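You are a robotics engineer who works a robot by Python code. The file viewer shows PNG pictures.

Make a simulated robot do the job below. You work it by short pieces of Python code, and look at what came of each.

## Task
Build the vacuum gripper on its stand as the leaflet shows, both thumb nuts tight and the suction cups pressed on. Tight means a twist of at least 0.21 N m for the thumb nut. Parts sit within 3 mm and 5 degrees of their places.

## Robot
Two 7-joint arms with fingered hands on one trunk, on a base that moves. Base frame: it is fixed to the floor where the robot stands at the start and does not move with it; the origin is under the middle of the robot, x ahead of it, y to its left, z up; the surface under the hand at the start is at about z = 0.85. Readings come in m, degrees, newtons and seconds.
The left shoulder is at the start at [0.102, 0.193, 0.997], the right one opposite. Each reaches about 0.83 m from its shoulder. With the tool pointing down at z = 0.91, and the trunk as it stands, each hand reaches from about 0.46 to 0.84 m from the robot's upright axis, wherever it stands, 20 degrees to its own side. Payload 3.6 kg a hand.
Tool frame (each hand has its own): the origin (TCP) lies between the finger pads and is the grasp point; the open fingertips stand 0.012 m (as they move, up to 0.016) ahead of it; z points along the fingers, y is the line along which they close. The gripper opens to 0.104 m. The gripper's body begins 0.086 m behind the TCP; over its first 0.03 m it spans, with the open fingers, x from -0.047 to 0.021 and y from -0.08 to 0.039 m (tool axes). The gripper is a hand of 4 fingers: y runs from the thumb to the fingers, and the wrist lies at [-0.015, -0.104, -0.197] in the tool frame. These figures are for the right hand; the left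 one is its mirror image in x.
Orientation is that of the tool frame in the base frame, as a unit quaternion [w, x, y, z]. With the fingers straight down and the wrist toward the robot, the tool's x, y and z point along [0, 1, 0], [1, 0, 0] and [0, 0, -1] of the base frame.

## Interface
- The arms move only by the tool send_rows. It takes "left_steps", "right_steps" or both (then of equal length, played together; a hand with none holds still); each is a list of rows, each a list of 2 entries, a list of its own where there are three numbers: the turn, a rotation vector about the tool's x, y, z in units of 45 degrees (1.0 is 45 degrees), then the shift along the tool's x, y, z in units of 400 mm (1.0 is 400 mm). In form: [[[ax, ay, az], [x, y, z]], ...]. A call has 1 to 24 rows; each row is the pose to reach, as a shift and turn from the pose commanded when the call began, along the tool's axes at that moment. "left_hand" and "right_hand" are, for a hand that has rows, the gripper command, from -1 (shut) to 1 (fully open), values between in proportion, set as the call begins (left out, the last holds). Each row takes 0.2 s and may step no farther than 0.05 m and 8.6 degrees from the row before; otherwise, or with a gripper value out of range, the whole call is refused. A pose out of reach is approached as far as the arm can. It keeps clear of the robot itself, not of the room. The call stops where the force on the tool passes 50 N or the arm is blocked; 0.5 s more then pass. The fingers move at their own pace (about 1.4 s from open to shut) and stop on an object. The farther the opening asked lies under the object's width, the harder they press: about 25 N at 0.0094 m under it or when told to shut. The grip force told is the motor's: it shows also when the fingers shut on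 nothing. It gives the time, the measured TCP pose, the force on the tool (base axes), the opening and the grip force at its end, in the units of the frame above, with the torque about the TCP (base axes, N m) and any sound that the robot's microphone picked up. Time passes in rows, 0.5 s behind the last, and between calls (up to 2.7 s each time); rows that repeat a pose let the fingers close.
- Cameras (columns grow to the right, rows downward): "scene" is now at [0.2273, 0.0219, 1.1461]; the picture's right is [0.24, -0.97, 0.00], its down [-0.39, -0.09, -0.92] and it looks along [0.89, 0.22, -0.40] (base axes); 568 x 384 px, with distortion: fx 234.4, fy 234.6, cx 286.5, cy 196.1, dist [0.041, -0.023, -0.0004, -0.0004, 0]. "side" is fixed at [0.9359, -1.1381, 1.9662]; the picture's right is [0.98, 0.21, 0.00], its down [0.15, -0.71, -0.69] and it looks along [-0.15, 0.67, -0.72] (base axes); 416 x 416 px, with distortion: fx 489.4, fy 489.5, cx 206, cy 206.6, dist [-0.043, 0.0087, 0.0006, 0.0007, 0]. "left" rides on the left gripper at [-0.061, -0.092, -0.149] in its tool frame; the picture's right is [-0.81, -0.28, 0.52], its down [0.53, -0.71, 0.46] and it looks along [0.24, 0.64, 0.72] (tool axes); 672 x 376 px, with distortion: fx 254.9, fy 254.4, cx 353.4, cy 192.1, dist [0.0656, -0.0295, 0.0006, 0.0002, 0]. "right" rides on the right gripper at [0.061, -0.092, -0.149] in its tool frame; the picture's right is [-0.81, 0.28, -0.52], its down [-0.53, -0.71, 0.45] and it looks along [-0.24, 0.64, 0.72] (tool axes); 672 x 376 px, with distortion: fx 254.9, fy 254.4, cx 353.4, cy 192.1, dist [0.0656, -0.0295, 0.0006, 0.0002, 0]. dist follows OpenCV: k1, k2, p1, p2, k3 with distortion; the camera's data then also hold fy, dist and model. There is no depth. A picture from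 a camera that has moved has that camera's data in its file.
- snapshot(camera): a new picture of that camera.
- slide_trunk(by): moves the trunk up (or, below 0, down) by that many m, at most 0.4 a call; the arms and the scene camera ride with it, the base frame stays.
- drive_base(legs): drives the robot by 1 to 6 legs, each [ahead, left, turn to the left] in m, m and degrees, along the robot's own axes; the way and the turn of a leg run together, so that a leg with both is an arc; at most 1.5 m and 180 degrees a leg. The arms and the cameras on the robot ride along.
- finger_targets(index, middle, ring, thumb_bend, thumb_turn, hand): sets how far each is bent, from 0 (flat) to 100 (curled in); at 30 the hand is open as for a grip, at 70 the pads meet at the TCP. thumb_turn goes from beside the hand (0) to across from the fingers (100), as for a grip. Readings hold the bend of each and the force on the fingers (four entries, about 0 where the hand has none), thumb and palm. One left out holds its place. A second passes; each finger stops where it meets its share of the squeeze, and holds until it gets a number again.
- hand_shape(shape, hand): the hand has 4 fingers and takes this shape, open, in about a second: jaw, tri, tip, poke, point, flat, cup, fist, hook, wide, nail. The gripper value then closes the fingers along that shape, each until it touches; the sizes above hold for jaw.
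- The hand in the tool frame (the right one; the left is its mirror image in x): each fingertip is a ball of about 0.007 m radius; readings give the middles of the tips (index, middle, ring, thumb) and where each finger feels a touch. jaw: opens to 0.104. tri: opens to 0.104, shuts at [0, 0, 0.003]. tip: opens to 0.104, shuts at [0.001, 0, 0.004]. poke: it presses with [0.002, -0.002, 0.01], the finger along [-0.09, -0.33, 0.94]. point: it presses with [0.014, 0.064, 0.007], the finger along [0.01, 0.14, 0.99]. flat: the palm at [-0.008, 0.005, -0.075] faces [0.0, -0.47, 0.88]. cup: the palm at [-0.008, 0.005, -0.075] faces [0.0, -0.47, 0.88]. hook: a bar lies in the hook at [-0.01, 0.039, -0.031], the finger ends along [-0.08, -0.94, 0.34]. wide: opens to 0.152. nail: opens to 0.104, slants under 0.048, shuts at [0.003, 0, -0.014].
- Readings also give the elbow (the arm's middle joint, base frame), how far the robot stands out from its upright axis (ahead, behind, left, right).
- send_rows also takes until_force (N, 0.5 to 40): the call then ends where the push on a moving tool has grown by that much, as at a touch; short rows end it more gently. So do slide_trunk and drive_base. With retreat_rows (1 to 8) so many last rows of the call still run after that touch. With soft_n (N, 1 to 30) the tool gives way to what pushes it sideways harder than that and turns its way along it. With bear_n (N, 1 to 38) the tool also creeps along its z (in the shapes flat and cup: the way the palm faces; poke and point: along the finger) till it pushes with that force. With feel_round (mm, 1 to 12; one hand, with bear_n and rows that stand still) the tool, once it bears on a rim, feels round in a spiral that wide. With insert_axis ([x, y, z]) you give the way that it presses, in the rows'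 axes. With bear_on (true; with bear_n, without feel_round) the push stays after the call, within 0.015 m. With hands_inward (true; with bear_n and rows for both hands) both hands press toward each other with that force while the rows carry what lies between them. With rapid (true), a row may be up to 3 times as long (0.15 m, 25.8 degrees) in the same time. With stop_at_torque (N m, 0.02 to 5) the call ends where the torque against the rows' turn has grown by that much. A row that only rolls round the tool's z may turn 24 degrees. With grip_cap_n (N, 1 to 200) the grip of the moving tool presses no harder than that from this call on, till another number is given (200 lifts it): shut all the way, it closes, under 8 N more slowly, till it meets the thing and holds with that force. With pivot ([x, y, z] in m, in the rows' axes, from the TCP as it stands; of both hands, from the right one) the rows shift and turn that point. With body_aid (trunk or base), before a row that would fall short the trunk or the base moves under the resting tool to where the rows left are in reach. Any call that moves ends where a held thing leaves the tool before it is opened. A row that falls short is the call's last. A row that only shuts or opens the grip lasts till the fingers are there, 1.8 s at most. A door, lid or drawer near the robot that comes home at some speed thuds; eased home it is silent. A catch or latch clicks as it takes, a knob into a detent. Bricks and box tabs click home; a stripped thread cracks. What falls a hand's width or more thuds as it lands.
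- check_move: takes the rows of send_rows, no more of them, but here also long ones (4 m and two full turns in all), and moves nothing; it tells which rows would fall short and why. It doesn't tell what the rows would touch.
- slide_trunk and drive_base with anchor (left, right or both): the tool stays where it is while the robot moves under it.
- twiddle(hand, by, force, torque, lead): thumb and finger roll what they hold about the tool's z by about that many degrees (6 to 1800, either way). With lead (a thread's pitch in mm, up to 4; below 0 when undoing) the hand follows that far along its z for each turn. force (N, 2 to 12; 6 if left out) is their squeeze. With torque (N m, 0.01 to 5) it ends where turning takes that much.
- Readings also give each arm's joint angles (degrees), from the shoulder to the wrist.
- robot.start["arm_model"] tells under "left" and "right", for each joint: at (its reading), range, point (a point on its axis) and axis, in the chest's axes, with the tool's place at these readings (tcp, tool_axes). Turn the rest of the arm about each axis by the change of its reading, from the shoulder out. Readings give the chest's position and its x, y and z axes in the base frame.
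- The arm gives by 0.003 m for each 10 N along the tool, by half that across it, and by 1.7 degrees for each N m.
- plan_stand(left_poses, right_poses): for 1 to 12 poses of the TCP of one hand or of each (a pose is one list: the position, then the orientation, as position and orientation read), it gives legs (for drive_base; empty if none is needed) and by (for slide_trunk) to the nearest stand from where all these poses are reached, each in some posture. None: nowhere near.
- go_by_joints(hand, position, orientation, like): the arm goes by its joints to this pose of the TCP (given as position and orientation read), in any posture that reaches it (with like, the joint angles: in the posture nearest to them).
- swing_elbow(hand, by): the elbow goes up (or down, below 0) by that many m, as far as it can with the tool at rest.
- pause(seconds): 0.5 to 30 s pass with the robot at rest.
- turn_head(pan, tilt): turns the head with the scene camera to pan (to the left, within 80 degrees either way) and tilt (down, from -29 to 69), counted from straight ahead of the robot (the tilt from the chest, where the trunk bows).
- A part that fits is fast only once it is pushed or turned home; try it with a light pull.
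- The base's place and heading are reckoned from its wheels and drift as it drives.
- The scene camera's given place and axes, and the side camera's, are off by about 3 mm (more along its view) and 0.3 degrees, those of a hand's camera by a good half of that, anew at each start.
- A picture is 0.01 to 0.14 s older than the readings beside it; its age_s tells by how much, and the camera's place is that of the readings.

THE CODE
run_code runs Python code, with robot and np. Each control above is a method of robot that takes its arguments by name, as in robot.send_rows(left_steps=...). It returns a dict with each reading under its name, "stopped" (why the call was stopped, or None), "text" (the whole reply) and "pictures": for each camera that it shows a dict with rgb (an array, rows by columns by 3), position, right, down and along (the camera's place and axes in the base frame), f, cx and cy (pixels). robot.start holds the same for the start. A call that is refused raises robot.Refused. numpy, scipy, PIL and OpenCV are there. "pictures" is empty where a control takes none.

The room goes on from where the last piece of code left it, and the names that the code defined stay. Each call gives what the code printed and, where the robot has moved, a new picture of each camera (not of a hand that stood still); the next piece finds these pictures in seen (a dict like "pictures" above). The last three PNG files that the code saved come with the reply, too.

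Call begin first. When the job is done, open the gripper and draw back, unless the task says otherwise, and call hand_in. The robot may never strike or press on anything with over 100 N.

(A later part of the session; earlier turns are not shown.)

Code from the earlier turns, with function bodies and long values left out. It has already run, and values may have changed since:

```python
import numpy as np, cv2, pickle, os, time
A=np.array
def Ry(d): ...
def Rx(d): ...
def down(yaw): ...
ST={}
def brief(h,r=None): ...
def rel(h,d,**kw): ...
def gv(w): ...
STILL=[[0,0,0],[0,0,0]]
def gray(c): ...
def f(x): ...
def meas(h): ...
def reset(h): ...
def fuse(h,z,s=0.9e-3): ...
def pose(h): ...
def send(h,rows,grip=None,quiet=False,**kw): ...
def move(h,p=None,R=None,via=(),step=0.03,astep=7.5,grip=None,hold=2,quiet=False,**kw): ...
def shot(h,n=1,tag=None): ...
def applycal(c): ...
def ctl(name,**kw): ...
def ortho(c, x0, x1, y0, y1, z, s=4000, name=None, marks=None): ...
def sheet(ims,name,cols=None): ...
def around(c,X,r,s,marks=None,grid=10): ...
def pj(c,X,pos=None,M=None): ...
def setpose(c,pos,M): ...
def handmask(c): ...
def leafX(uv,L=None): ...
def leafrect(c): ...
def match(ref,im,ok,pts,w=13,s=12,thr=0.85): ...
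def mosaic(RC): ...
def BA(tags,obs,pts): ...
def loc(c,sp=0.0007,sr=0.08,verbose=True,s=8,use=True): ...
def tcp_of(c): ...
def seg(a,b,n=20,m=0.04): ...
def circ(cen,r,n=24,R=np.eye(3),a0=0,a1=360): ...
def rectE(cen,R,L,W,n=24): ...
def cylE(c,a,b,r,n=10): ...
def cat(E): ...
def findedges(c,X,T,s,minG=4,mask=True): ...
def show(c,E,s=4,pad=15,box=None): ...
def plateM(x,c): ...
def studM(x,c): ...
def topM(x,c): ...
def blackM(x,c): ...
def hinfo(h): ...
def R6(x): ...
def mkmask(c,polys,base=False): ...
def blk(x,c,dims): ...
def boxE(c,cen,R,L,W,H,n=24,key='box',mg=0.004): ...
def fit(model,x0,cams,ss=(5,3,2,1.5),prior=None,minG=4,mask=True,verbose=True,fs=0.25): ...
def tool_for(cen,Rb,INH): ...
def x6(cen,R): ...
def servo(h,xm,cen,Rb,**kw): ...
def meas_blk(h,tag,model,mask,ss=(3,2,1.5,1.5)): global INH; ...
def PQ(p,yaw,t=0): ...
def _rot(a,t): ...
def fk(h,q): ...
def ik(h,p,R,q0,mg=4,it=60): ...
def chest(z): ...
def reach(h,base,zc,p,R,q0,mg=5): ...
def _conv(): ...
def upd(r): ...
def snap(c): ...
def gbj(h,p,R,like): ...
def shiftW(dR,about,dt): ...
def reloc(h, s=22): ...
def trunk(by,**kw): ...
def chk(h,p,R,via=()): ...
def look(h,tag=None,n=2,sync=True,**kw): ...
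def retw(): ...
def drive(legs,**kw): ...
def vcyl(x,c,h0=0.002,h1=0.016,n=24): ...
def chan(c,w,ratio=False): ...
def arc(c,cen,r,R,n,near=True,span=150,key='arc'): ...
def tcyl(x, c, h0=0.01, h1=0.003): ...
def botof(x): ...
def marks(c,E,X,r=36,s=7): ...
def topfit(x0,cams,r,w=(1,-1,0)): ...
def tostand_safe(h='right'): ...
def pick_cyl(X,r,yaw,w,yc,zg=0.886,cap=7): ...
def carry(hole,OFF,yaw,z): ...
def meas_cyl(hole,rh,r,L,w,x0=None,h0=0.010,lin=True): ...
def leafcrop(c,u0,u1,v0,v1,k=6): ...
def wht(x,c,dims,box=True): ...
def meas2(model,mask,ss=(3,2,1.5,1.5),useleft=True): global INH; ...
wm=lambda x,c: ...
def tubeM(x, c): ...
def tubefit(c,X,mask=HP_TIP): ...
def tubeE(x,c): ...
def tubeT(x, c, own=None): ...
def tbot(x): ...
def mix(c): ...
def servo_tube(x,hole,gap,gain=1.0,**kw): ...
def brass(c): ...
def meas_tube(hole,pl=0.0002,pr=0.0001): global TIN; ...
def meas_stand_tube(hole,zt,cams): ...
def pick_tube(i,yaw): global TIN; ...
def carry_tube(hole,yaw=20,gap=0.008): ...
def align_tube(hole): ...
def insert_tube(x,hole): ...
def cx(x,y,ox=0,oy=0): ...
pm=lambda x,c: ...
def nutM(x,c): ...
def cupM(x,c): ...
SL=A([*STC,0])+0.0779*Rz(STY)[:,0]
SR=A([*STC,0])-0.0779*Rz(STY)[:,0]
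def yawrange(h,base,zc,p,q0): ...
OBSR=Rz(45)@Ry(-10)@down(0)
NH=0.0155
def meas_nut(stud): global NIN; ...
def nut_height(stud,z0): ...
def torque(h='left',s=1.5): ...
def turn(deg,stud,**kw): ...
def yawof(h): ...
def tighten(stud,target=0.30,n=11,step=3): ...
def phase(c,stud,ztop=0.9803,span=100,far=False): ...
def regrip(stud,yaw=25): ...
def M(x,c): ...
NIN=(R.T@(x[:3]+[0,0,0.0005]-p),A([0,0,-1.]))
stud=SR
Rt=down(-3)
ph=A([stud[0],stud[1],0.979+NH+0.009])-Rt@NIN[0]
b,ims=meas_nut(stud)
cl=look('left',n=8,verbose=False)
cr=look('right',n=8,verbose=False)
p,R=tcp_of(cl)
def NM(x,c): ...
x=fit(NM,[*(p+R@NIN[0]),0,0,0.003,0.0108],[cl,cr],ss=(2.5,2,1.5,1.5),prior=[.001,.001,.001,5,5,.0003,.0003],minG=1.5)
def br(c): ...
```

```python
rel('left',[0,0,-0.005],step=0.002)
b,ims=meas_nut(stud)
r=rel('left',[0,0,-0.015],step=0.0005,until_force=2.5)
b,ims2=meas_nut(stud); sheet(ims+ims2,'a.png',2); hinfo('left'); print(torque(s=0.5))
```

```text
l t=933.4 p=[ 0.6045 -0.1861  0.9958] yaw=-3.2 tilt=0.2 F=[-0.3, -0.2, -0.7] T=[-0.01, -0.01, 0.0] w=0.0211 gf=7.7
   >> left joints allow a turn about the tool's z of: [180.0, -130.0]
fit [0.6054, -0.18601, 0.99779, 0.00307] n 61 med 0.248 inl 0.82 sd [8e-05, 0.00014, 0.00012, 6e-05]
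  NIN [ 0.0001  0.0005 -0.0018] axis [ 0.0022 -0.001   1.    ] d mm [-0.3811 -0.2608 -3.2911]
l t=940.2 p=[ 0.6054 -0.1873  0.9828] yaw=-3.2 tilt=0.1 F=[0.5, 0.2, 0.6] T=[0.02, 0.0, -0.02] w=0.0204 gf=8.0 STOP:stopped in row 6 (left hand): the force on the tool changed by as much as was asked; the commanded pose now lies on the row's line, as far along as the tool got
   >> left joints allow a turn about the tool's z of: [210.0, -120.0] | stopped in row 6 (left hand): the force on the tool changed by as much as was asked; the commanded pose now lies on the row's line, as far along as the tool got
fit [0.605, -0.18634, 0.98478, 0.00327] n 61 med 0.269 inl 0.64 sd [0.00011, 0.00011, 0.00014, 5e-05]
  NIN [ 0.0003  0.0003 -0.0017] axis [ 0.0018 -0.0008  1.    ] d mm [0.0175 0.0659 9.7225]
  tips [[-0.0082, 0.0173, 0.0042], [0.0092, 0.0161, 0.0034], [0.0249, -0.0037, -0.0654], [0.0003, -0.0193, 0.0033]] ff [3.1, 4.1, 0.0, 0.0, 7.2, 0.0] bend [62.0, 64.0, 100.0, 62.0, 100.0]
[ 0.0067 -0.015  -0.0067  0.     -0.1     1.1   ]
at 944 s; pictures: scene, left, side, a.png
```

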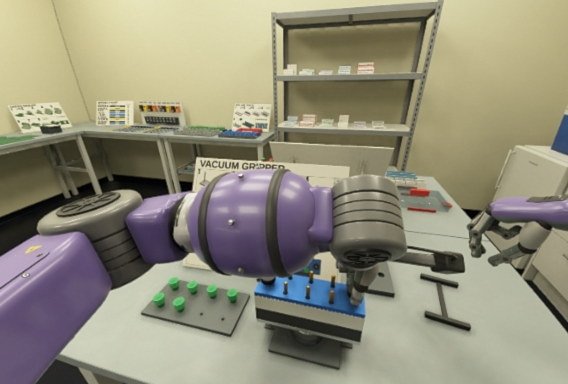

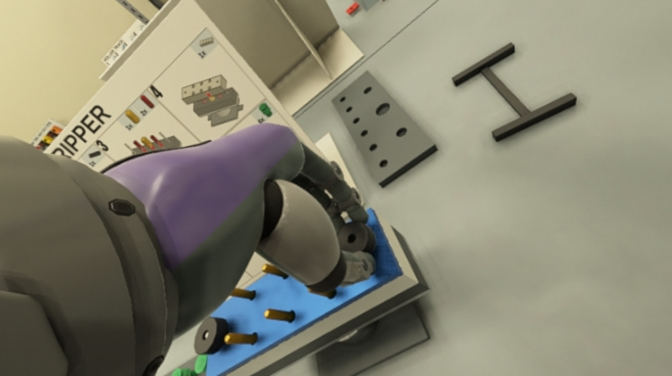

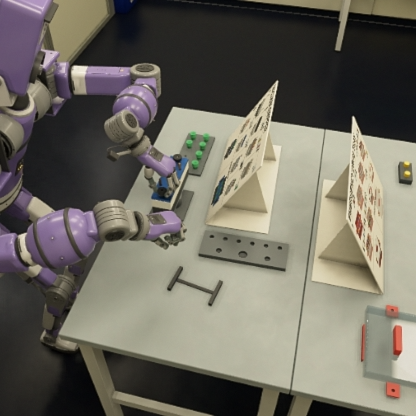

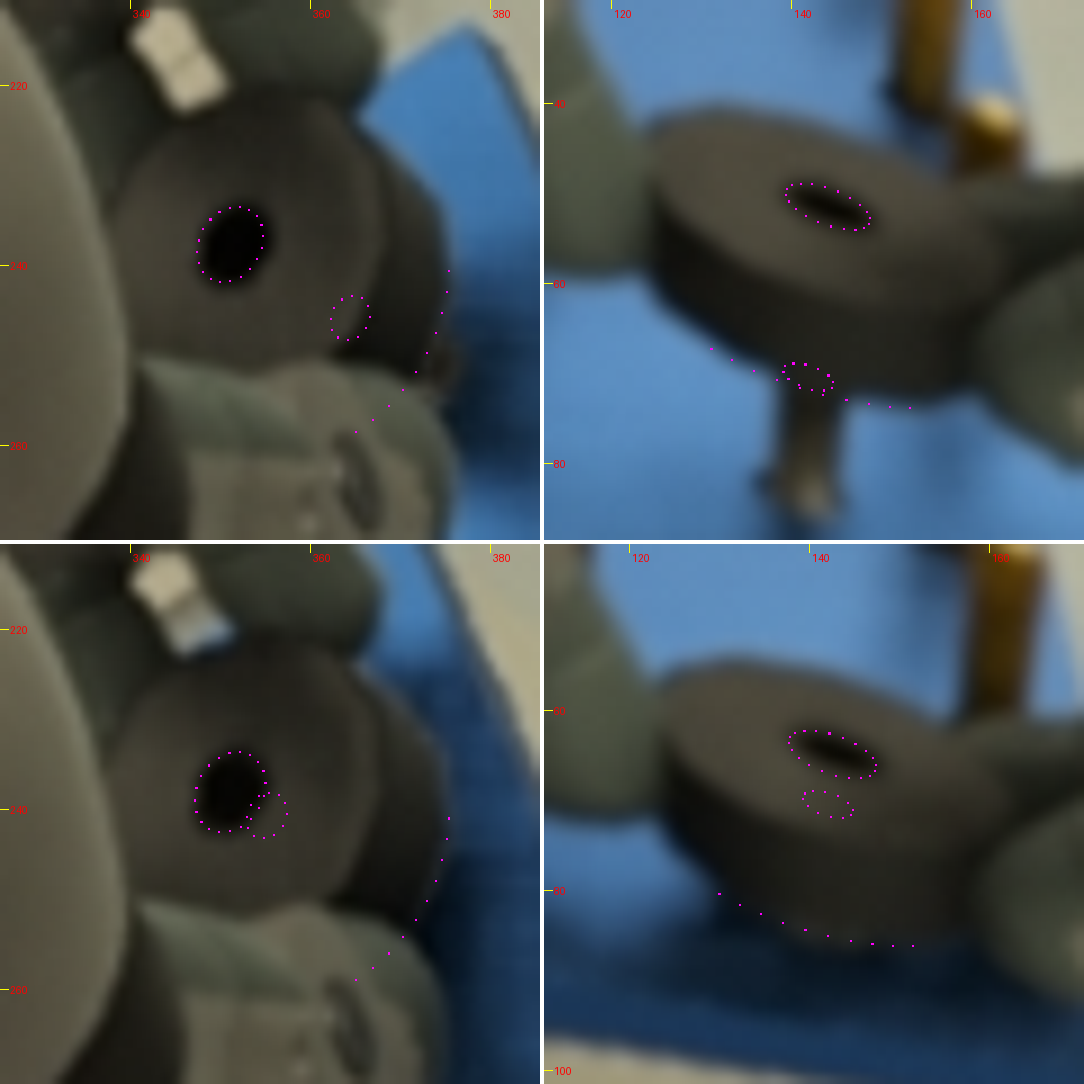

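```python
send('left',[STILL]*6,grip=gv(0.036),grip_cap_n=200,quiet=True)
rel('left',[0,0,0.025],step=0.006,quiet=True)
ctl('hand_shape',shape='tip',hand='left')
send('left',[STILL]*6,grip=gv(0.036),quiet=True); hinfo('left')
x,ims=nut_height(stud,0.9847)
Rt=down(-3); pt=A([stud[0],stud[1],0.984])-Rt@A([-0.0003,-0.0003,0])
move('left',pt,Rt,step=0.004,until_force=3)
c=look('left',n=4); p,R=tcp_of(c); print('stud in tool',R.T@(A([stud[0],stud[1],0.9847])-p)); hinfo('left')
x,ims2=nut_height(stud,0.9847); sheet(ims+ims2,'a.png')
```

```text
tips [[0.0003, 0.0257, 0.003], [0.0083, -0.0044, -0.0464], [0.0246, -0.0071, -0.0555], [0.0003, -0.0251, 0.003]] ff [0.0, 0.1, 0.0, 0.0, 0.0, 0.0] bend [56.0, 93.0, 95.0, 57.0, 100.0]
fit [0.60488, -0.18663, 0.98515, 0.00327] n 44 med 0.129 inl 0.82 sd [9e-05, 0.0001, 0.00013, 5e-05]
l t=952.7 p=[ 0.6054 -0.1861  0.984 ] yaw=-2.7 tilt=0.4 F=[-0.1, 0.5, 0.9] T=[0.02, 0.01, -0.01] w=0.0352 gf=0.0
   >> left joints allow a turn about the tool's z of: [210.0, -120.0]
loc left 14 dp [-0.5  -0.16 -0.14] dr [0.05 0.01 0.02] res 0.024 sd [0.41 0.3  0.4 ]
stud in tool [-0.0001  0.0003 -0.0007]
  tips [[0.0003, 0.0257, 0.003], [0.0083, -0.0044, -0.0464], [0.0246, -0.0071, -0.0555], [0.0003, -0.0251, 0.003]] ff [0.0, 0.0, 0.0, 0.0, 0.0, 0.1] bend [56.0, 93.0, 95.0, 57.0, 100.0]
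fit [0.60486, -0.18646, 0.98511, 0.00315] n 44 med 0.124 inl 0.84 sd [0.0001, 0.0001, 0.00014, 5e-05]
at 953 s; pictures: scene, left, side, a.png
```

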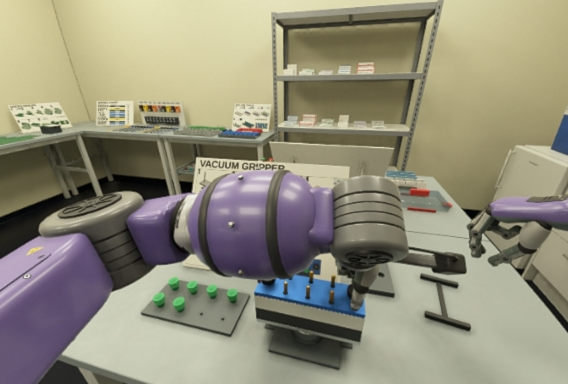

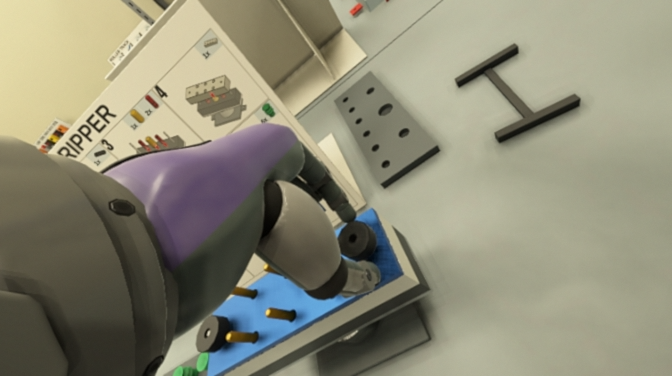

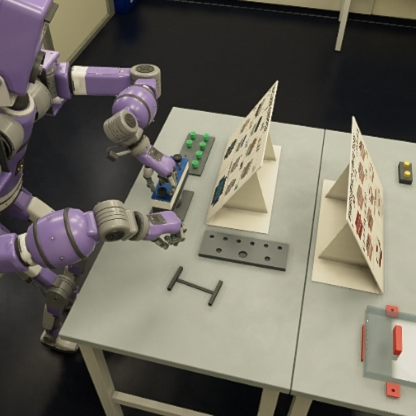

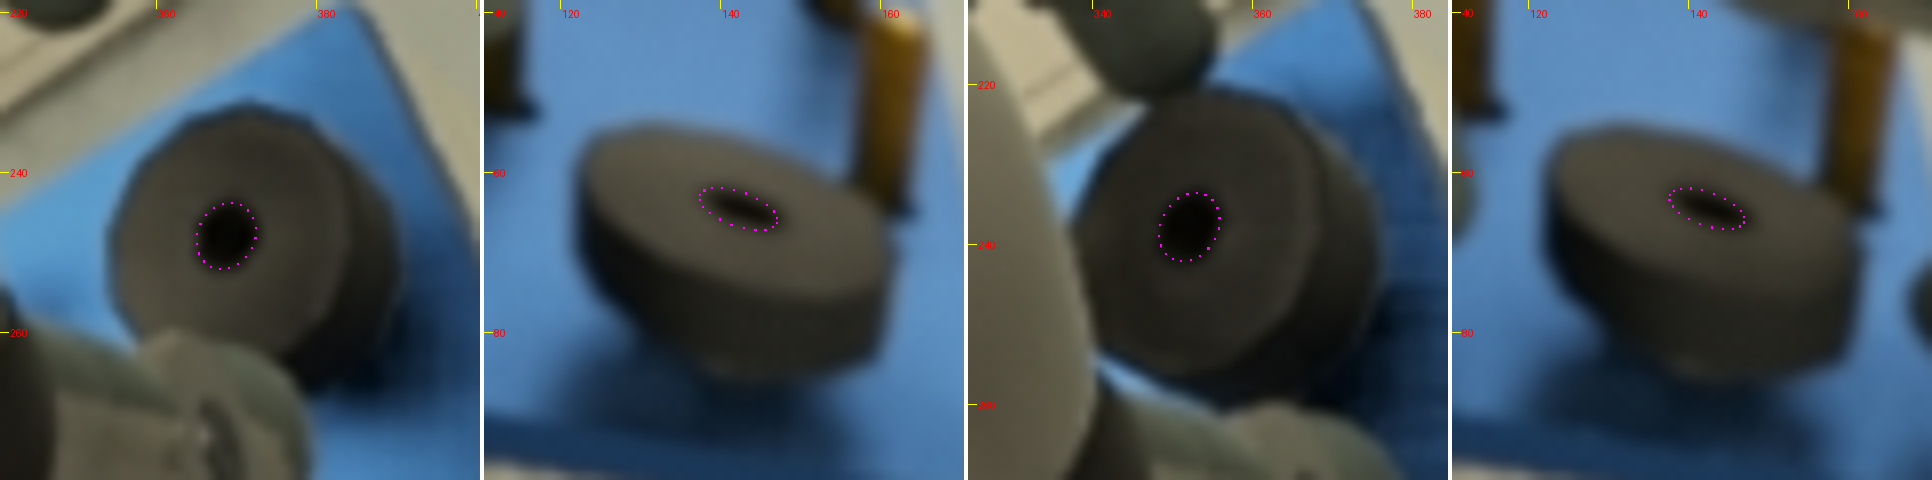

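```python
allims=[]
z0=0.9851
for k in range(2):
    r=ctl('twiddle',hand='left',by=450,lead=1.2,torque=0.12); reset('left'); print(r['text'][:400])
    x,ims=nut_height(stud,z0-0.001); z0=x[2]; allims+=ims; brief('left')
    if r['stopped']: break
sheet(allims,'a.png')
```

```text
>> fingers rolled: 450.0 | strokes: 14
t: 983.3
left_position: [0.6061, -0.1871, 0.9826]
left_orientation: [0.001, 0.723, 0.691, 0.003]
left_contact_force: [0.5, -0.1, 0.0]
left_mean force: [-0.62, 0.14, -0.05]
left_torque: [0.0, -0.02, -0.01]
left_grip_width: 0.0305
left_gripper_force: 0.0
left_shape: tip
left_bend: [57.0, 95.0, 97.0, 58.0, 100.0]
left_finger forces: [0.1, 0.0, 0.0, 0.1, 0.0, 0.0]
left_fingertips: [[0.0003, 0.0226, 0.
fit [0.60499, -0.18643, 0.98328, 0.00312] n 44 med 0.167 inl 0.86 sd [9e-05, 0.00013, 0.00014, 6e-05]
l t=983.3 p=[ 0.605  -0.1861  0.9829] yaw=-2.7 tilt=0.4 F=[0.5, -0.1, 0.0] T=[0.0, -0.02, -0.01] w=0.0305 gf=0.0
   >> fingers rolled: 449.0 | strokes: 14
t: 1013.8
left_position: [0.6052, -0.1869, 0.9813]
left_orientation: [0.001, 0.723, 0.691, 0.003]
left_contact_force: [-0.3, 0.8, 0.6]
left_mean force: [-0.4, 0.25, 0.2]
left_torque: [0.0, -0.03, 0.01]
left_grip_width: 0.029
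left_gripper_force: 0.0
left_shape: tip
left_bend: [57.0, 95.0, 97.0, 59.0, 100.0]
left_finger forces: [0.1, 0.0, 0.1, 0.0, 0.1, 0.0]
left_fingertips: [[0.0003, 0.0226, 0.0032
fit [0.60476, -0.18652, 0.98189, 0.00302] n 26 med 0.154 inl 0.77 sd [0.00012, 0.00016, 0.00023, 9e-05]
l t=1013.8 p=[ 0.6047 -0.1862  0.9814] yaw=-2.7 tilt=0.4 F=[-0.3, 0.8, 0.6] T=[0.0, -0.03, 0.01] w=0.029 gf=0.0
at 1014 s; pictures: scene, left, side, a.png
```

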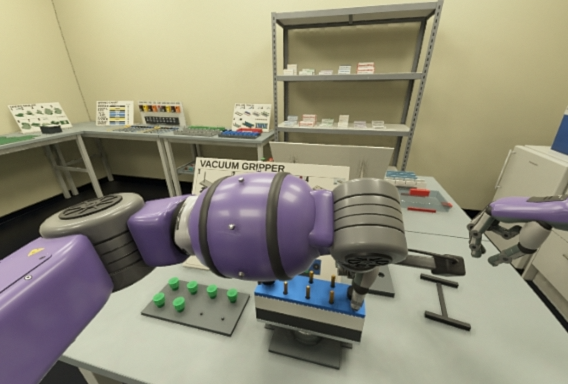

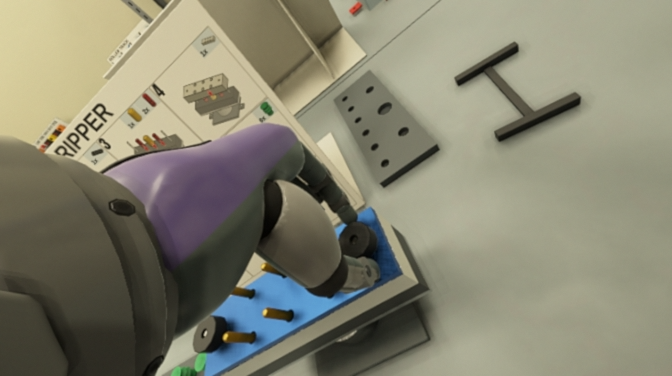

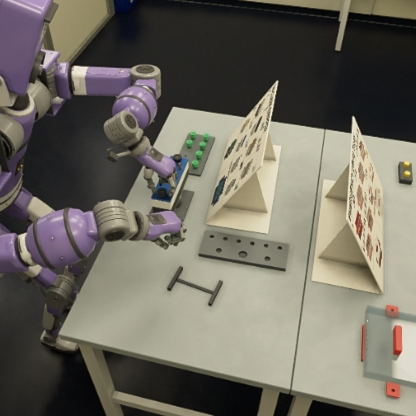

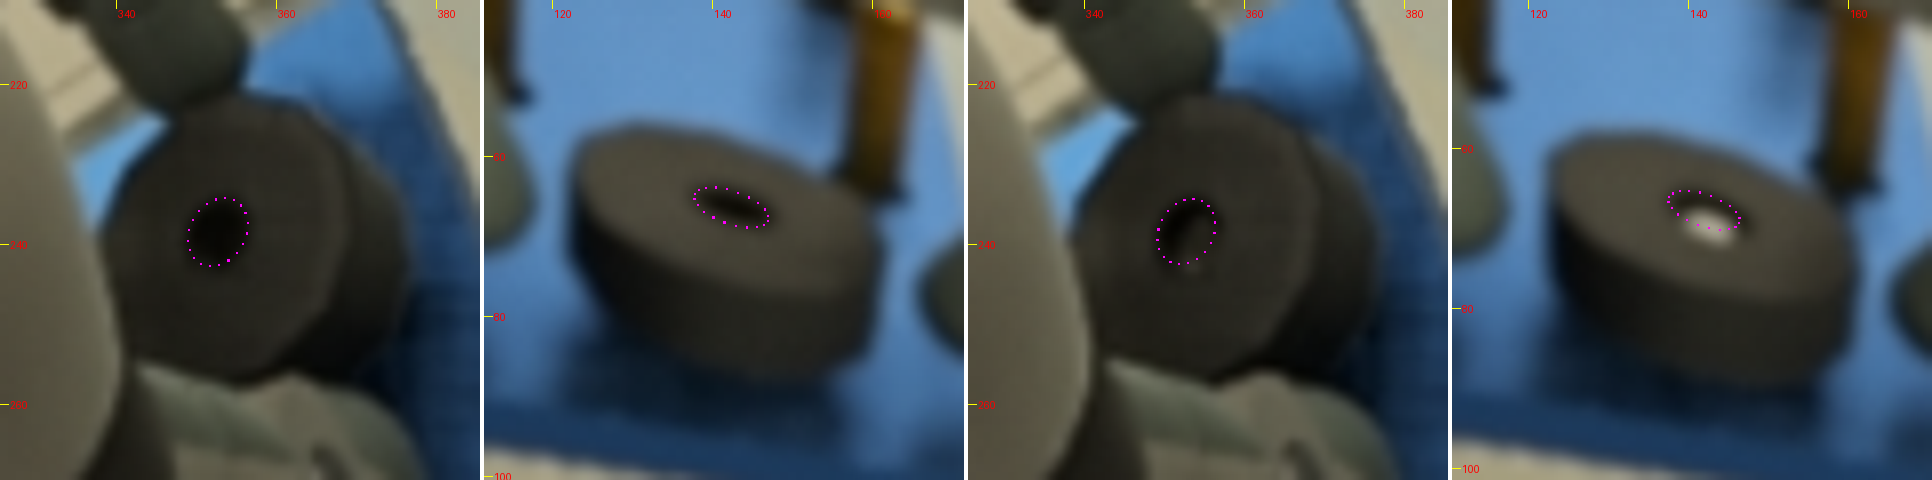

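```python
allims=[]
for k in range(2):
    r=ctl('twiddle',hand='left',by=400,lead=1.2,torque=0.12); reset('left'); print(r['stopped'], r['text'][-350:])
    x,ims=nut_height(stud,0.9803); allims+=ims; brief('left')
    if r['stopped'] or 'twist rose' in r['text']: break
sheet(allims,'a.png')
```

```text
STOP the twist at the wrist rose to the torque asked for
   >> fingers rolled: 335.0 | strokes: 11
the twist at the wrist rose to the torque asked for 0.383, 0.153]
robot x, y, heading: [0.0994, -0.1548, 0.3]
stands out: [0.635, 0.263, 0.387, 0.528]
chest position: [0.1561, -0.1541, 1.1606]
chest axes: [[0.8703, 0.0036, -0.4925], [-0.0041, 1.0, 0.0], [0.4925, 0.002, 0.8703]]
head pan, tilt: [12.0, 25.1]
fingers rolled: 335.0
strokes: 11
stopped: the twist at the wrist rose to the torque asked for
fit [0.60533, -0.18554, 0.97898, 0.00242] n 38 med 0.119 inl 0.76 sd [0.0001, 0.00011, 0.0001, 8e-05]
l t=1050.9 p=[ 0.6058 -0.186   0.983 ] yaw=-46.6 tilt=0.6 F=[0.8, -0.9, -0.1] T=[0.0, 0.01, 0.01] w=0.0318 gf=0.0 STOP:the twist at the wrist rose to the torque asked for
at 1051 s; pictures: scene, left, side, a.png
```

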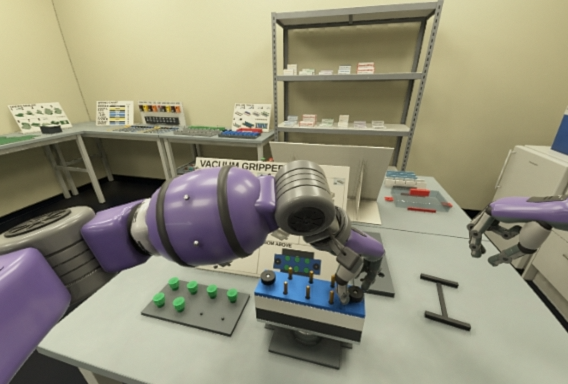

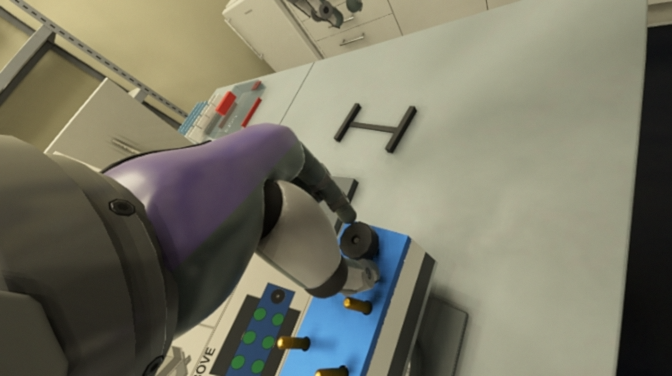

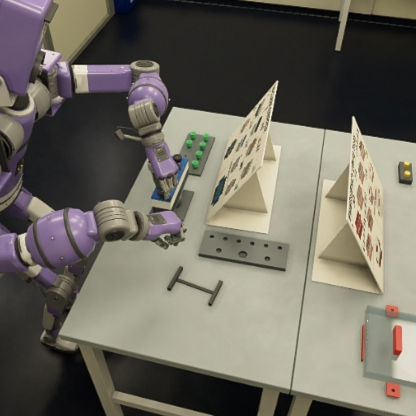

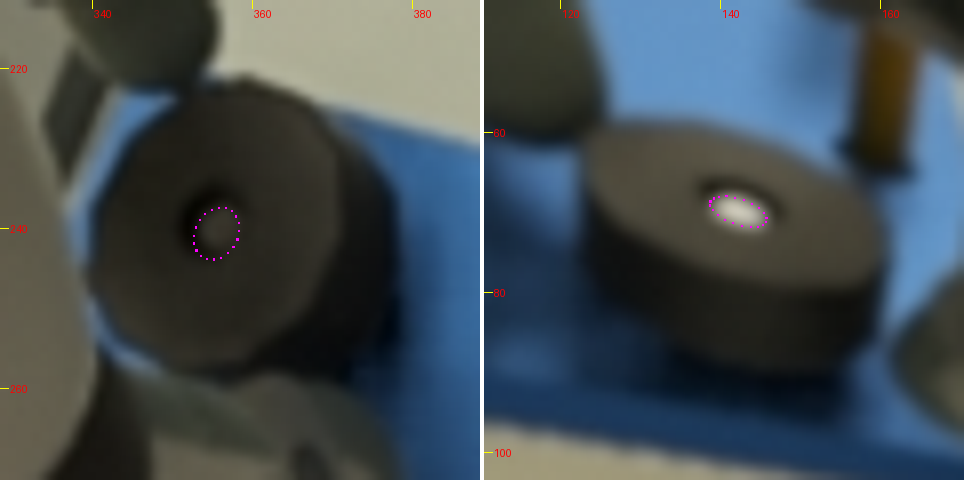

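```python
send('left',[STILL]*5,grip=gv(0.036),grip_cap_n=200,quiet=True)
rel('left',[0,0,0.03],step=0.006,quiet=True)
p,R=pose('left'); Rt=down(12)
pt=A([stud[0],stud[1],0.9805])-Rt@A([-0.0002,0.001,0])
move('left',pt+[0,0,0.032],Rt,quiet=True)
ctl('hand_shape',shape='tri',hand='left')
send('left',[STILL]*8,grip=gv(0.035),quiet=True); hinfo('left')
c=look('left',n=4); p,R=tcp_of(c); print(pt-p)
r=move('left',pt,Rt,step=0.003,until_force=3)
for k in range(3):
    c=look('left',n=4,verbose=False); p,R=tcp_of(c); e=pt-p; print(e)
    if np.linalg.norm(e)<0.0007: break
    rel('left',0.6*e,quiet=True)
print('stud in tool',R.T@(A([stud[0],stud[1],0.9803])-p)); hinfo('left')
cr=look('right',n=4,verbose=False)
sheet([around(c,A([*stud[:2],0.98]),70,5),around(cr,A([*stud[:2],0.98]),65,5)],'a.png')
import inspect; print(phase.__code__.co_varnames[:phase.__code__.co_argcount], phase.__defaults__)
```

```text
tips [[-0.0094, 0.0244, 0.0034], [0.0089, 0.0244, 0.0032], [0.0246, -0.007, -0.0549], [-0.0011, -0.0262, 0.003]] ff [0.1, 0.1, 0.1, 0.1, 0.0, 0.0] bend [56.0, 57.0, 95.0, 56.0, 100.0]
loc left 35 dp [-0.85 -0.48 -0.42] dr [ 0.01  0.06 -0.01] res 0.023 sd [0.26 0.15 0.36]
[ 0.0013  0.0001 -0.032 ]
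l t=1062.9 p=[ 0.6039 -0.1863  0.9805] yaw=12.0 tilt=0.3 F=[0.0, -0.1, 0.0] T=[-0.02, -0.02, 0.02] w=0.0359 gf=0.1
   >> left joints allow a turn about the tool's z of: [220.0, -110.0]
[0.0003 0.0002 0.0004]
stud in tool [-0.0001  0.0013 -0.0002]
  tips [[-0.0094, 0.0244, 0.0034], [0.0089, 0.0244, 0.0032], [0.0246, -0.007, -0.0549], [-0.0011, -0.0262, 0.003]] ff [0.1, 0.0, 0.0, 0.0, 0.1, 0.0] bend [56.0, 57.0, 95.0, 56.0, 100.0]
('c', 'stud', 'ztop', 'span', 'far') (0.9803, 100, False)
at 1063 s; pictures: scene, left, side, a.png
```

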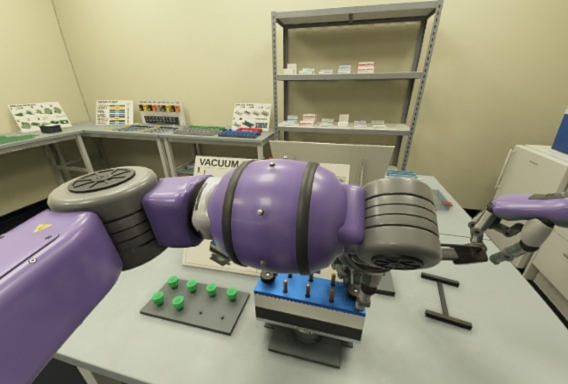

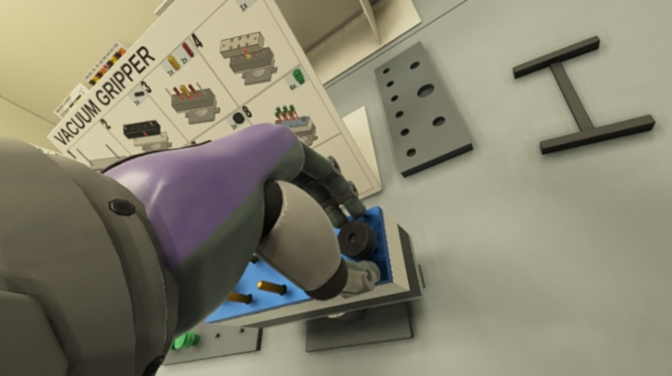

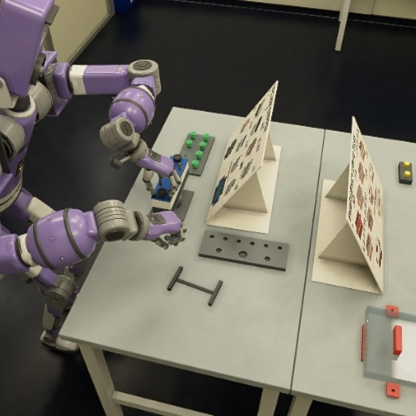

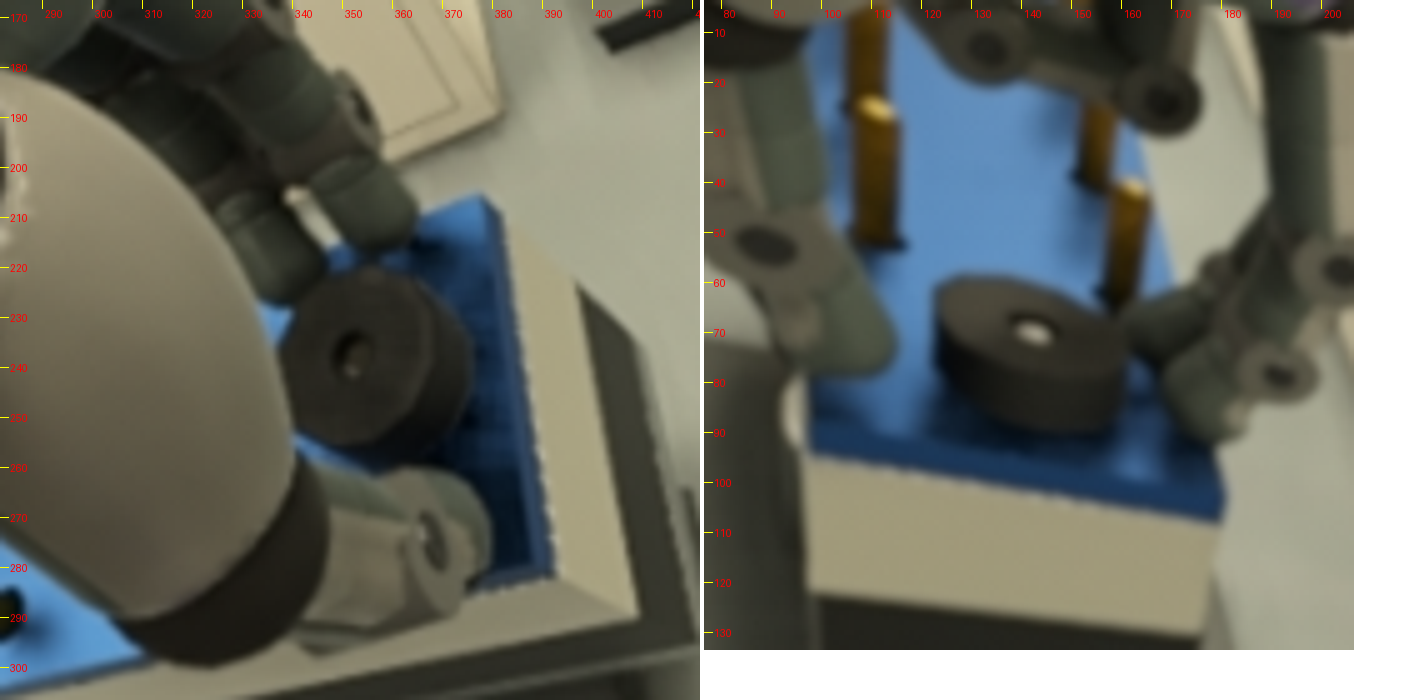

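```python
print('phase',phase(c,stud,span=110), 'free',torque(s=0.5))
send('left',[STILL]*8,grip=-1,grip_cap_n=25,quiet=True); print('gripped',torque(s=0.5))
T=tighten(stud,0.30,n=12)
```

```text
phase (20.2, 0.327, 47, 0.413) free [-0.0133 -0.0117  0.01   -0.4167 -0.15    0.2   ]
gripped [-0.005  -0.0367 -0.0017  0.1333 -1.05    0.2167]
yaw 9.4 Tz 0.122 F [ 0.3  0.8 -2.2] gf 24.7 w 0.0173 [10.3, 14.6, 0.0, 0.0, 22.6, 0.0]
yaw 6.3 Tz 0.158 F [0.1 0.4 0.1] gf 25.3 w 0.0174 [9.8, 13.5, 0.0, 0.0, 23.2, 0.0]
yaw 2.9 Tz 0.180 F [-0.6 -2.2 -0.4] gf 25.6 w 0.0171 [9.9, 11.3, 0.0, 0.0, 22.8, 0.1]
yaw 0.3 Tz 0.188 F [ 0.7 -2.7 -0.8] gf 24.6 w 0.0172 [9.6, 12.3, 0.0, 0.0, 22.9, 0.0]
yaw -2.9 Tz 0.192 F [-0.9 -2.6 -0.5] gf 24.7 w 0.0171 [9.3, 13.6, 0.0, 0.1, 22.4, 0.0]
yaw -5.7 Tz 0.157 F [-0.2 -2.8  0. ] gf 25.4 w 0.0171 [10.3, 13.4, 0.0, 0.0, 23.3, 0.0]
yaw -8.9 Tz 0.177 F [-0.2 -2.4 -0.3] gf 25.2 w 0.0172 [8.4, 14.0, 0.0, 0.0, 23.0, 0.1]
yaw -11.5 Tz 0.202 F [-2.  -3.1  0.1] gf 24.6 w 0.017 [8.0, 13.8, 0.1, 0.1, 24.0, 0.0]
yaw -14.7 Tz 0.180 F [-0.5 -2.9 -0.4] gf 24.5 w 0.017 [9.6, 14.1, 0.0, 0.0, 23.7, 0.0]
yaw -17.7 Tz 0.190 F [-1.5 -3.4 -0.2] gf 25.1 w 0.0171 [10.2, 13.1, 0.1, 0.0, 24.4, 0.0]
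yaw -20.9 Tz 0.220 F [-1.8 -3.4  0. ] gf 25.2 w 0.0171 [8.5, 13.0, 0.1, 0.0, 23.9, 0.1]
yaw -23.7 Tz 0.228 F [-1.3  0.2 -0.6] gf 25.1 w 0.0179 [7.6, 13.5, 0.0, 0.0, 23.5, 0.0]
at 1127 s; pictures: scene, left, side
```

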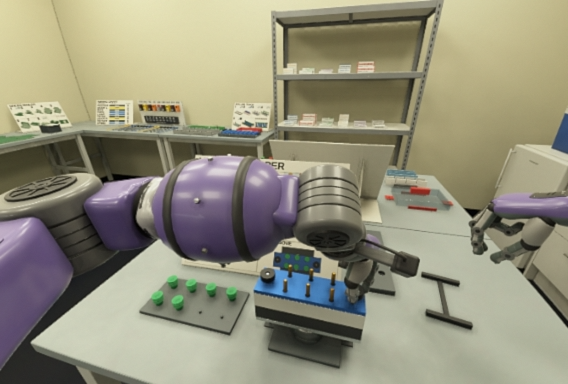

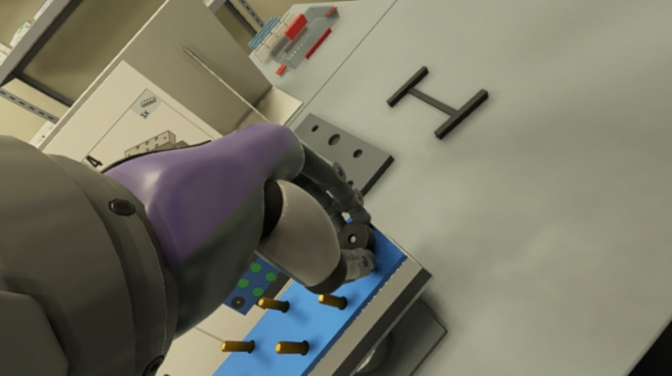

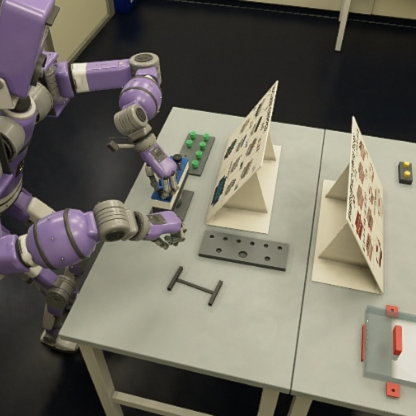

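```python
regrip(stud,yaw=12)
T=tighten(stud,0.31,n=12)
```

```text
open phase (9.7, 0.108, 38, 0.22)
stud in tool [ 0.      0.0006 -0.    ] phase (16.0, 0.127, 49, 0.388)
gripped [ 0.0117 -0.0133 -0.0267 -0.4667 -0.6667  0.0167]
yaw 8.9 Tz 0.018 F [-0.4  0.9 -0.3] gf 17.2 w 0.0174 [10.9, 7.0, 0.0, 0.1, 16.6, 0.0]
yaw 6.2 Tz 0.073 F [-0.2  1.5  0.1] gf 24.8 w 0.0155 [14.9, 11.1, 0.1, 0.0, 23.1, 0.0]
yaw 3.2 Tz 0.113 F [1.6 2.8 0.6] gf 25.0 w 0.0158 [15.9, 11.4, 0.0, 0.0, 21.5, 0.0]
yaw 0.3 Tz 0.187 F [ 0.1  1.  -0.1] gf 25.1 w 0.0157 [15.2, 11.4, 0.1, 0.0, 21.4, 0.1]
yaw -2.3 Tz 0.228 F [ 1.2  1.8 -0.2] gf 25.2 w 0.0154 [15.8, 11.9, 0.0, 0.1, 20.8, 0.1]
yaw -5.3 Tz 0.240 F [2.  3.2 0.6] gf 25.2 w 0.0154 [16.9, 10.0, 0.0, 0.0, 21.5, 0.0]
yaw -8.7 Tz 0.245 F [1.8 2.9 0.2] gf 25.0 w 0.0154 [17.0, 10.0, 0.0, 0.0, 22.0, 0.0]
yaw -11.8 Tz 0.252 F [1.3 3.5 0.6] gf 24.8 w 0.0153 [17.1, 9.9, 0.0, 0.1, 22.5, 0.0]
yaw -14.4 Tz 0.282 F [1.7 2.8 0.3] gf 25.1 w 0.0155 [16.6, 9.9, 0.1, 0.1, 21.6, 0.0]
yaw -17.6 Tz 0.282 F [ 1.9  3.4 -0.1] gf 25.0 w 0.0155 [16.4, 10.1, 0.0, 0.1, 21.7, 0.0]
yaw -20.3 Tz 0.277 F [2.2 1.1 0.3] gf 25.0 w 0.0146 [17.2, 9.1, 0.0, 0.0, 21.1, 0.1]
yaw -23.6 Tz 0.268 F [2.4 3.2 0.9] gf 25.1 w 0.0149 [16.3, 9.7, 0.0, 0.0, 21.7, 0.1]
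at 1192 s; pictures: scene, left, side
```

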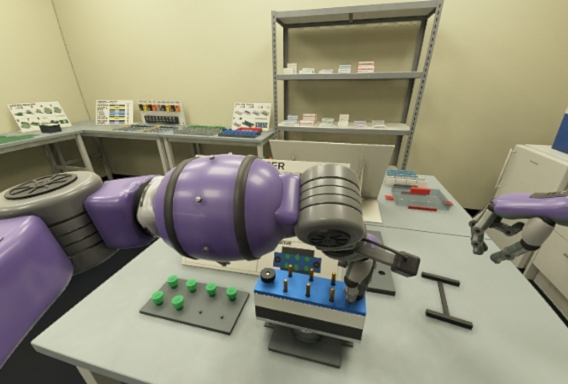

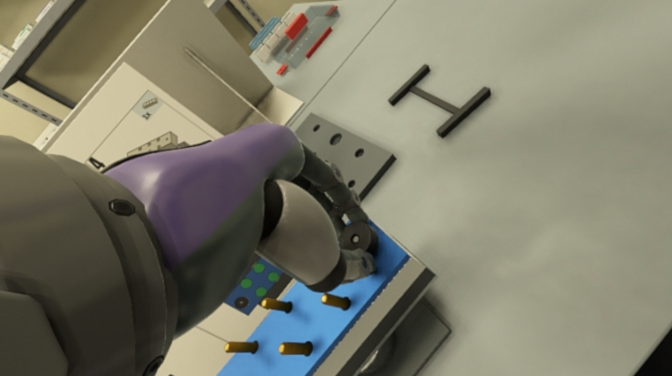

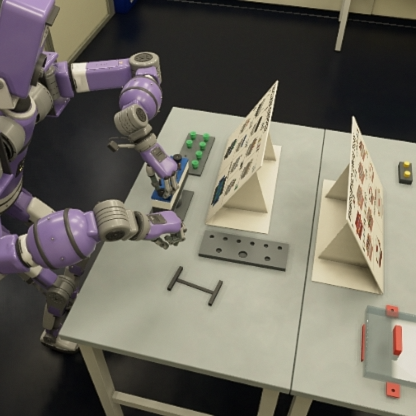

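```python
regrip(stud,yaw=10)
send('left',[STILL]*4,quiet=True)
T=tighten(stud,0.305,n=9)
```

```text
open phase (25.4, 0.243, 40, 0.764)
stud in tool [-0.0001  0.0017 -0.0001] phase (28.4, 0.213, 48, 0.491)
gripped [ 0.0167 -0.0467  0.0383  1.5167  0.5667  0.1167]
yaw 7.1 Tz 0.085 F [ 0.   0.1 -0.2] gf 25.1 w 0.0149 [11.2, 11.6, 0.1, 0.1, 23.3, 0.0]
yaw 4.3 Tz 0.183 F [-0.8  0.4 -0.9] gf 25.2 w 0.0149 [11.6, 12.0, 0.0, 0.1, 25.6, 0.0]
yaw 1.8 Tz 0.275 F [-1.   2.3 -1.1] gf 25.1 w 0.0147 [11.0, 12.0, 0.1, 0.1, 25.6, 0.0]
yaw -1.6 Tz 0.310 F [-0.9 -1.1 -1.4] gf 24.5 w 0.0149 [12.2, 12.6, 0.1, 0.0, 26.9, 0.1]
at 1224 s; pictures: scene, left, side
```

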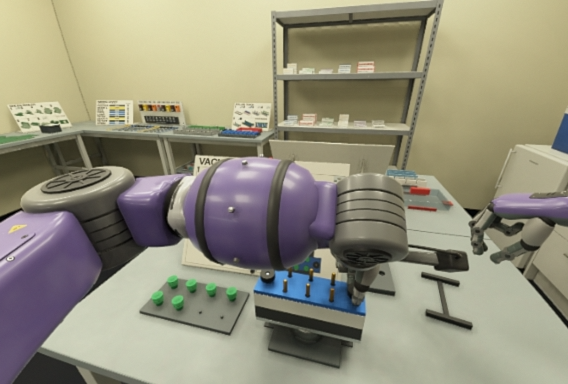

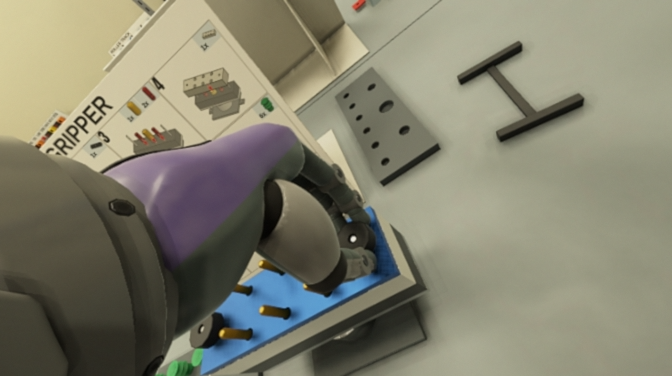

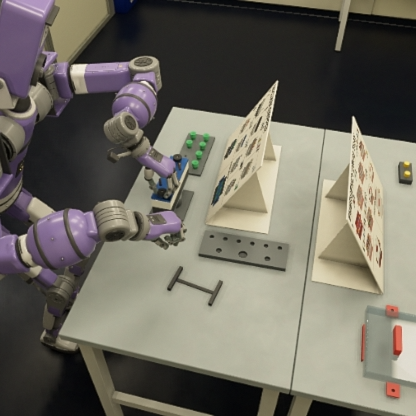

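```python
send('left',[STILL]*6,grip=gv(0.035),grip_cap_n=200,quiet=True)
rel('left',[0,0,0.05],step=0.008,quiet=True)
stud=SL; Rt=down(22); pt=A([stud[0],stud[1],0.9805])-Rt@A([-0.0002,0.001,0])
move('left',pt+[0,0,0.05],Rt,quiet=True)
c=look('left',n=4,verbose=False)
move('left',pt+[0,0,0.022],Rt,step=0.01,quiet=True)
c=look('left',n=4,verbose=False); p,R=tcp_of(c); print(pt-p)
r=move('left',pt,Rt,step=0.003,until_force=3)
for k in range(3):
    c=look('left',n=4,verbose=False); p,R=tcp_of(c); e=pt-p; print(e)
    if np.linalg.norm(e)<0.0007: break
    rel('left',0.6*e,quiet=True)
print('stud in tool',R.T@(A([stud[0],stud[1],0.9803])-p)); hinfo('left')
sheet([around(c,A([*stud[:2],0.98]),70,5)],'a.png')
if not r['stopped'] and np.linalg.norm(e)<0.0012:
    send('left',[STILL]*12,grip=-1,grip_cap_n=25,quiet=True); print('gripped',torque(s=0.5))
    T=tighten(stud,0.30,n=9)
```

```text
[ 0.0005  0.0006 -0.0216]
l t=1233.5 p=[ 0.6093 -0.0308  0.9804] yaw=21.9 tilt=0.5 F=[0.3, 0.8, 0.2] T=[0.01, -0.02, -0.04] w=0.0349 gf=0.1
   >> left joints allow a turn about the tool's z of: [240.0, -90.0]
[-0.0005 -0.      0.0013]
[-0.0005  0.      0.    ]
stud in tool [0.     0.0005 0.0002]
  tips [[-0.0089, 0.0243, 0.0039], [0.0074, 0.0248, 0.0039], [0.0247, -0.0068, -0.0563], [0.0003, -0.026, 0.0028]] ff [0.0, 0.0, 0.0, 0.1, 0.0, 0.1] bend [57.0, 56.0, 95.0, 57.0, 100.0]
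gripped [ 0.04   -0.035  -0.0317  2.0667  1.3167 -0.1167]
yaw 19.2 Tz 0.038 F [1.5 3.6 0.7] gf 25.3 w 0.0167 [12.3, 15.2, 0.0, 0.1, 21.5, 0.0]
yaw 16.0 Tz 0.118 F [ 3.   2.4 -0. ] gf 24.9 w 0.0167 [12.3, 14.6, 0.1, 0.1, 20.6, 0.0]
yaw 13.2 Tz 0.193 F [3.6 2.7 0.2] gf 24.7 w 0.0166 [12.4, 14.7, 0.0, 0.0, 20.3, 0.0]
yaw 10.6 Tz 0.197 F [ 2.5  2.8 -0.1] gf 24.8 w 0.0166 [12.2, 13.6, 0.0, 0.1, 20.3, 0.1]
yaw 7.4 Tz 0.235 F [ 2.5  1.8 -0. ] gf 24.8 w 0.017 [14.2, 14.7, 0.1, 0.0, 21.4, 0.0]
yaw 4.4 Tz 0.292 F [2.3 2.4 0.2] gf 25.0 w 0.0167 [14.3, 17.4, 0.0, 0.1, 22.4, 0.0]
yaw 1.0 Tz 0.205 F [ 2.8  5.  -0.2] gf 25.2 w 0.0168 [13.5, 13.2, 0.1, 0.0, 21.9, 0.1]
yaw -1.8 Tz 0.177 F [ 1.1  4.3 -0.1] gf 25.3 w 0.016 [13.4, 12.7, 0.1, 0.0, 21.5, 0.1]
yaw -4.8 Tz 0.170 F [1.2 4.  0.1] gf 25.1 w 0.0161 [14.0, 17.6, 0.1, 0.0, 22.9, 0.1]
at 1281 s; pictures: scene, left, side, a.png
```

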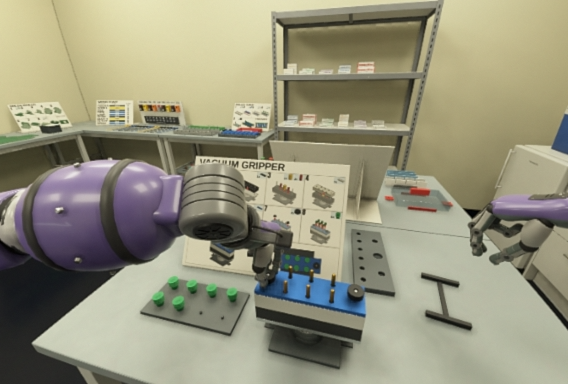

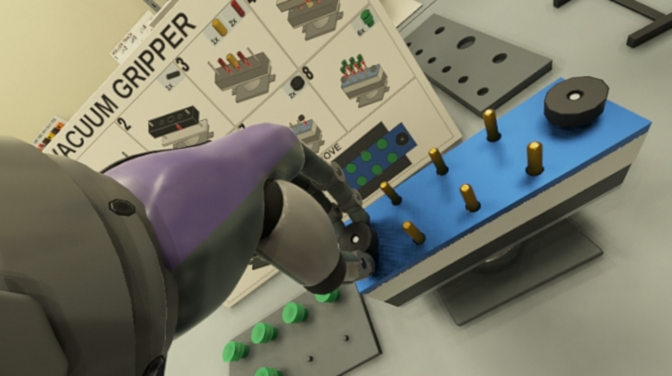

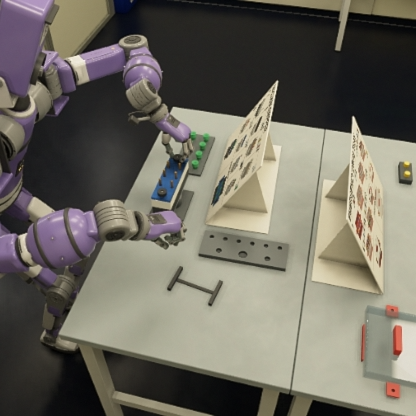

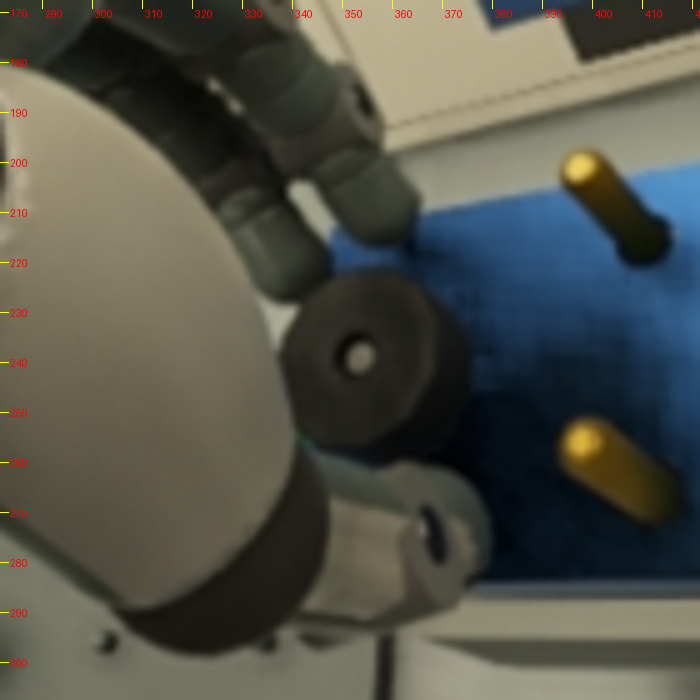

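```python
src=open('helpers2.py').read(); i=src.find('def extra'); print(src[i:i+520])
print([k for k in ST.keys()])
cbefore=c
print('before',phase(cbefore,stud,span=110))
send('left',[STILL]*6,grip=gv(0.035),quiet=True)
c=look('left',n=8,verbose=False); print('after',phase(c,stud,span=110))
Rt=down(22); pt=A([stud[0],stud[1],0.9805])-Rt@A([-0.0002,0.001,0])
move('left',pt,Rt,astep=4,quiet=True)
c=look('left',n=8,verbose=False); print('after, same view',phase(c,stud,span=110))
sheet([ortho(br(q),stud[0]-0.02,stud[0]+0.02,stud[1]-0.02,stud[1]+0.02,0.9803,s=15000) for q in (cbefore,c)],'a.png')
```

```text
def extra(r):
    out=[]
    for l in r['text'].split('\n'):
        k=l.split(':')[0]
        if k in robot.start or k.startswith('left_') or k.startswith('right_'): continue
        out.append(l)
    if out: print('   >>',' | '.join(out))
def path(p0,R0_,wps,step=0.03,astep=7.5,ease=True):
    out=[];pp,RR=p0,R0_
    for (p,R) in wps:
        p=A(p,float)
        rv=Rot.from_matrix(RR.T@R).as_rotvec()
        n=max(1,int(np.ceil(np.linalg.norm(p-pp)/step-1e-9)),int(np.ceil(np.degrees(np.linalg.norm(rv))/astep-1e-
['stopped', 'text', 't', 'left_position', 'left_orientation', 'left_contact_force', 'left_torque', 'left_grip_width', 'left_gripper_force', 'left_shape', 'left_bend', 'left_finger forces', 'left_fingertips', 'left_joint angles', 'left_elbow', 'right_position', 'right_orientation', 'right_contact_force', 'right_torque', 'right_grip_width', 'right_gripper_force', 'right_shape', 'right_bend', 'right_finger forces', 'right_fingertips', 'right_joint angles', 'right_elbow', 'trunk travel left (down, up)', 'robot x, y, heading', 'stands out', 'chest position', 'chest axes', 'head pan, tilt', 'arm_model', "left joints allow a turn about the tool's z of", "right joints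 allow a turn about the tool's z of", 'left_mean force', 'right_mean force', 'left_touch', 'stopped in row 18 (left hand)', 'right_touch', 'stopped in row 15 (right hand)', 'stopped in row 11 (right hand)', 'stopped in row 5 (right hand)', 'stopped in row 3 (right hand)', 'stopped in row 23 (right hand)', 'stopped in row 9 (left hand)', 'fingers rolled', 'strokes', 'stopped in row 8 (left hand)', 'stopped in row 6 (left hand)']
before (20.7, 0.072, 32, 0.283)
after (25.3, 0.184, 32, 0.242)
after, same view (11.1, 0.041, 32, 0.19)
at 1285 s; pictures: scene, left, side, a.png
```

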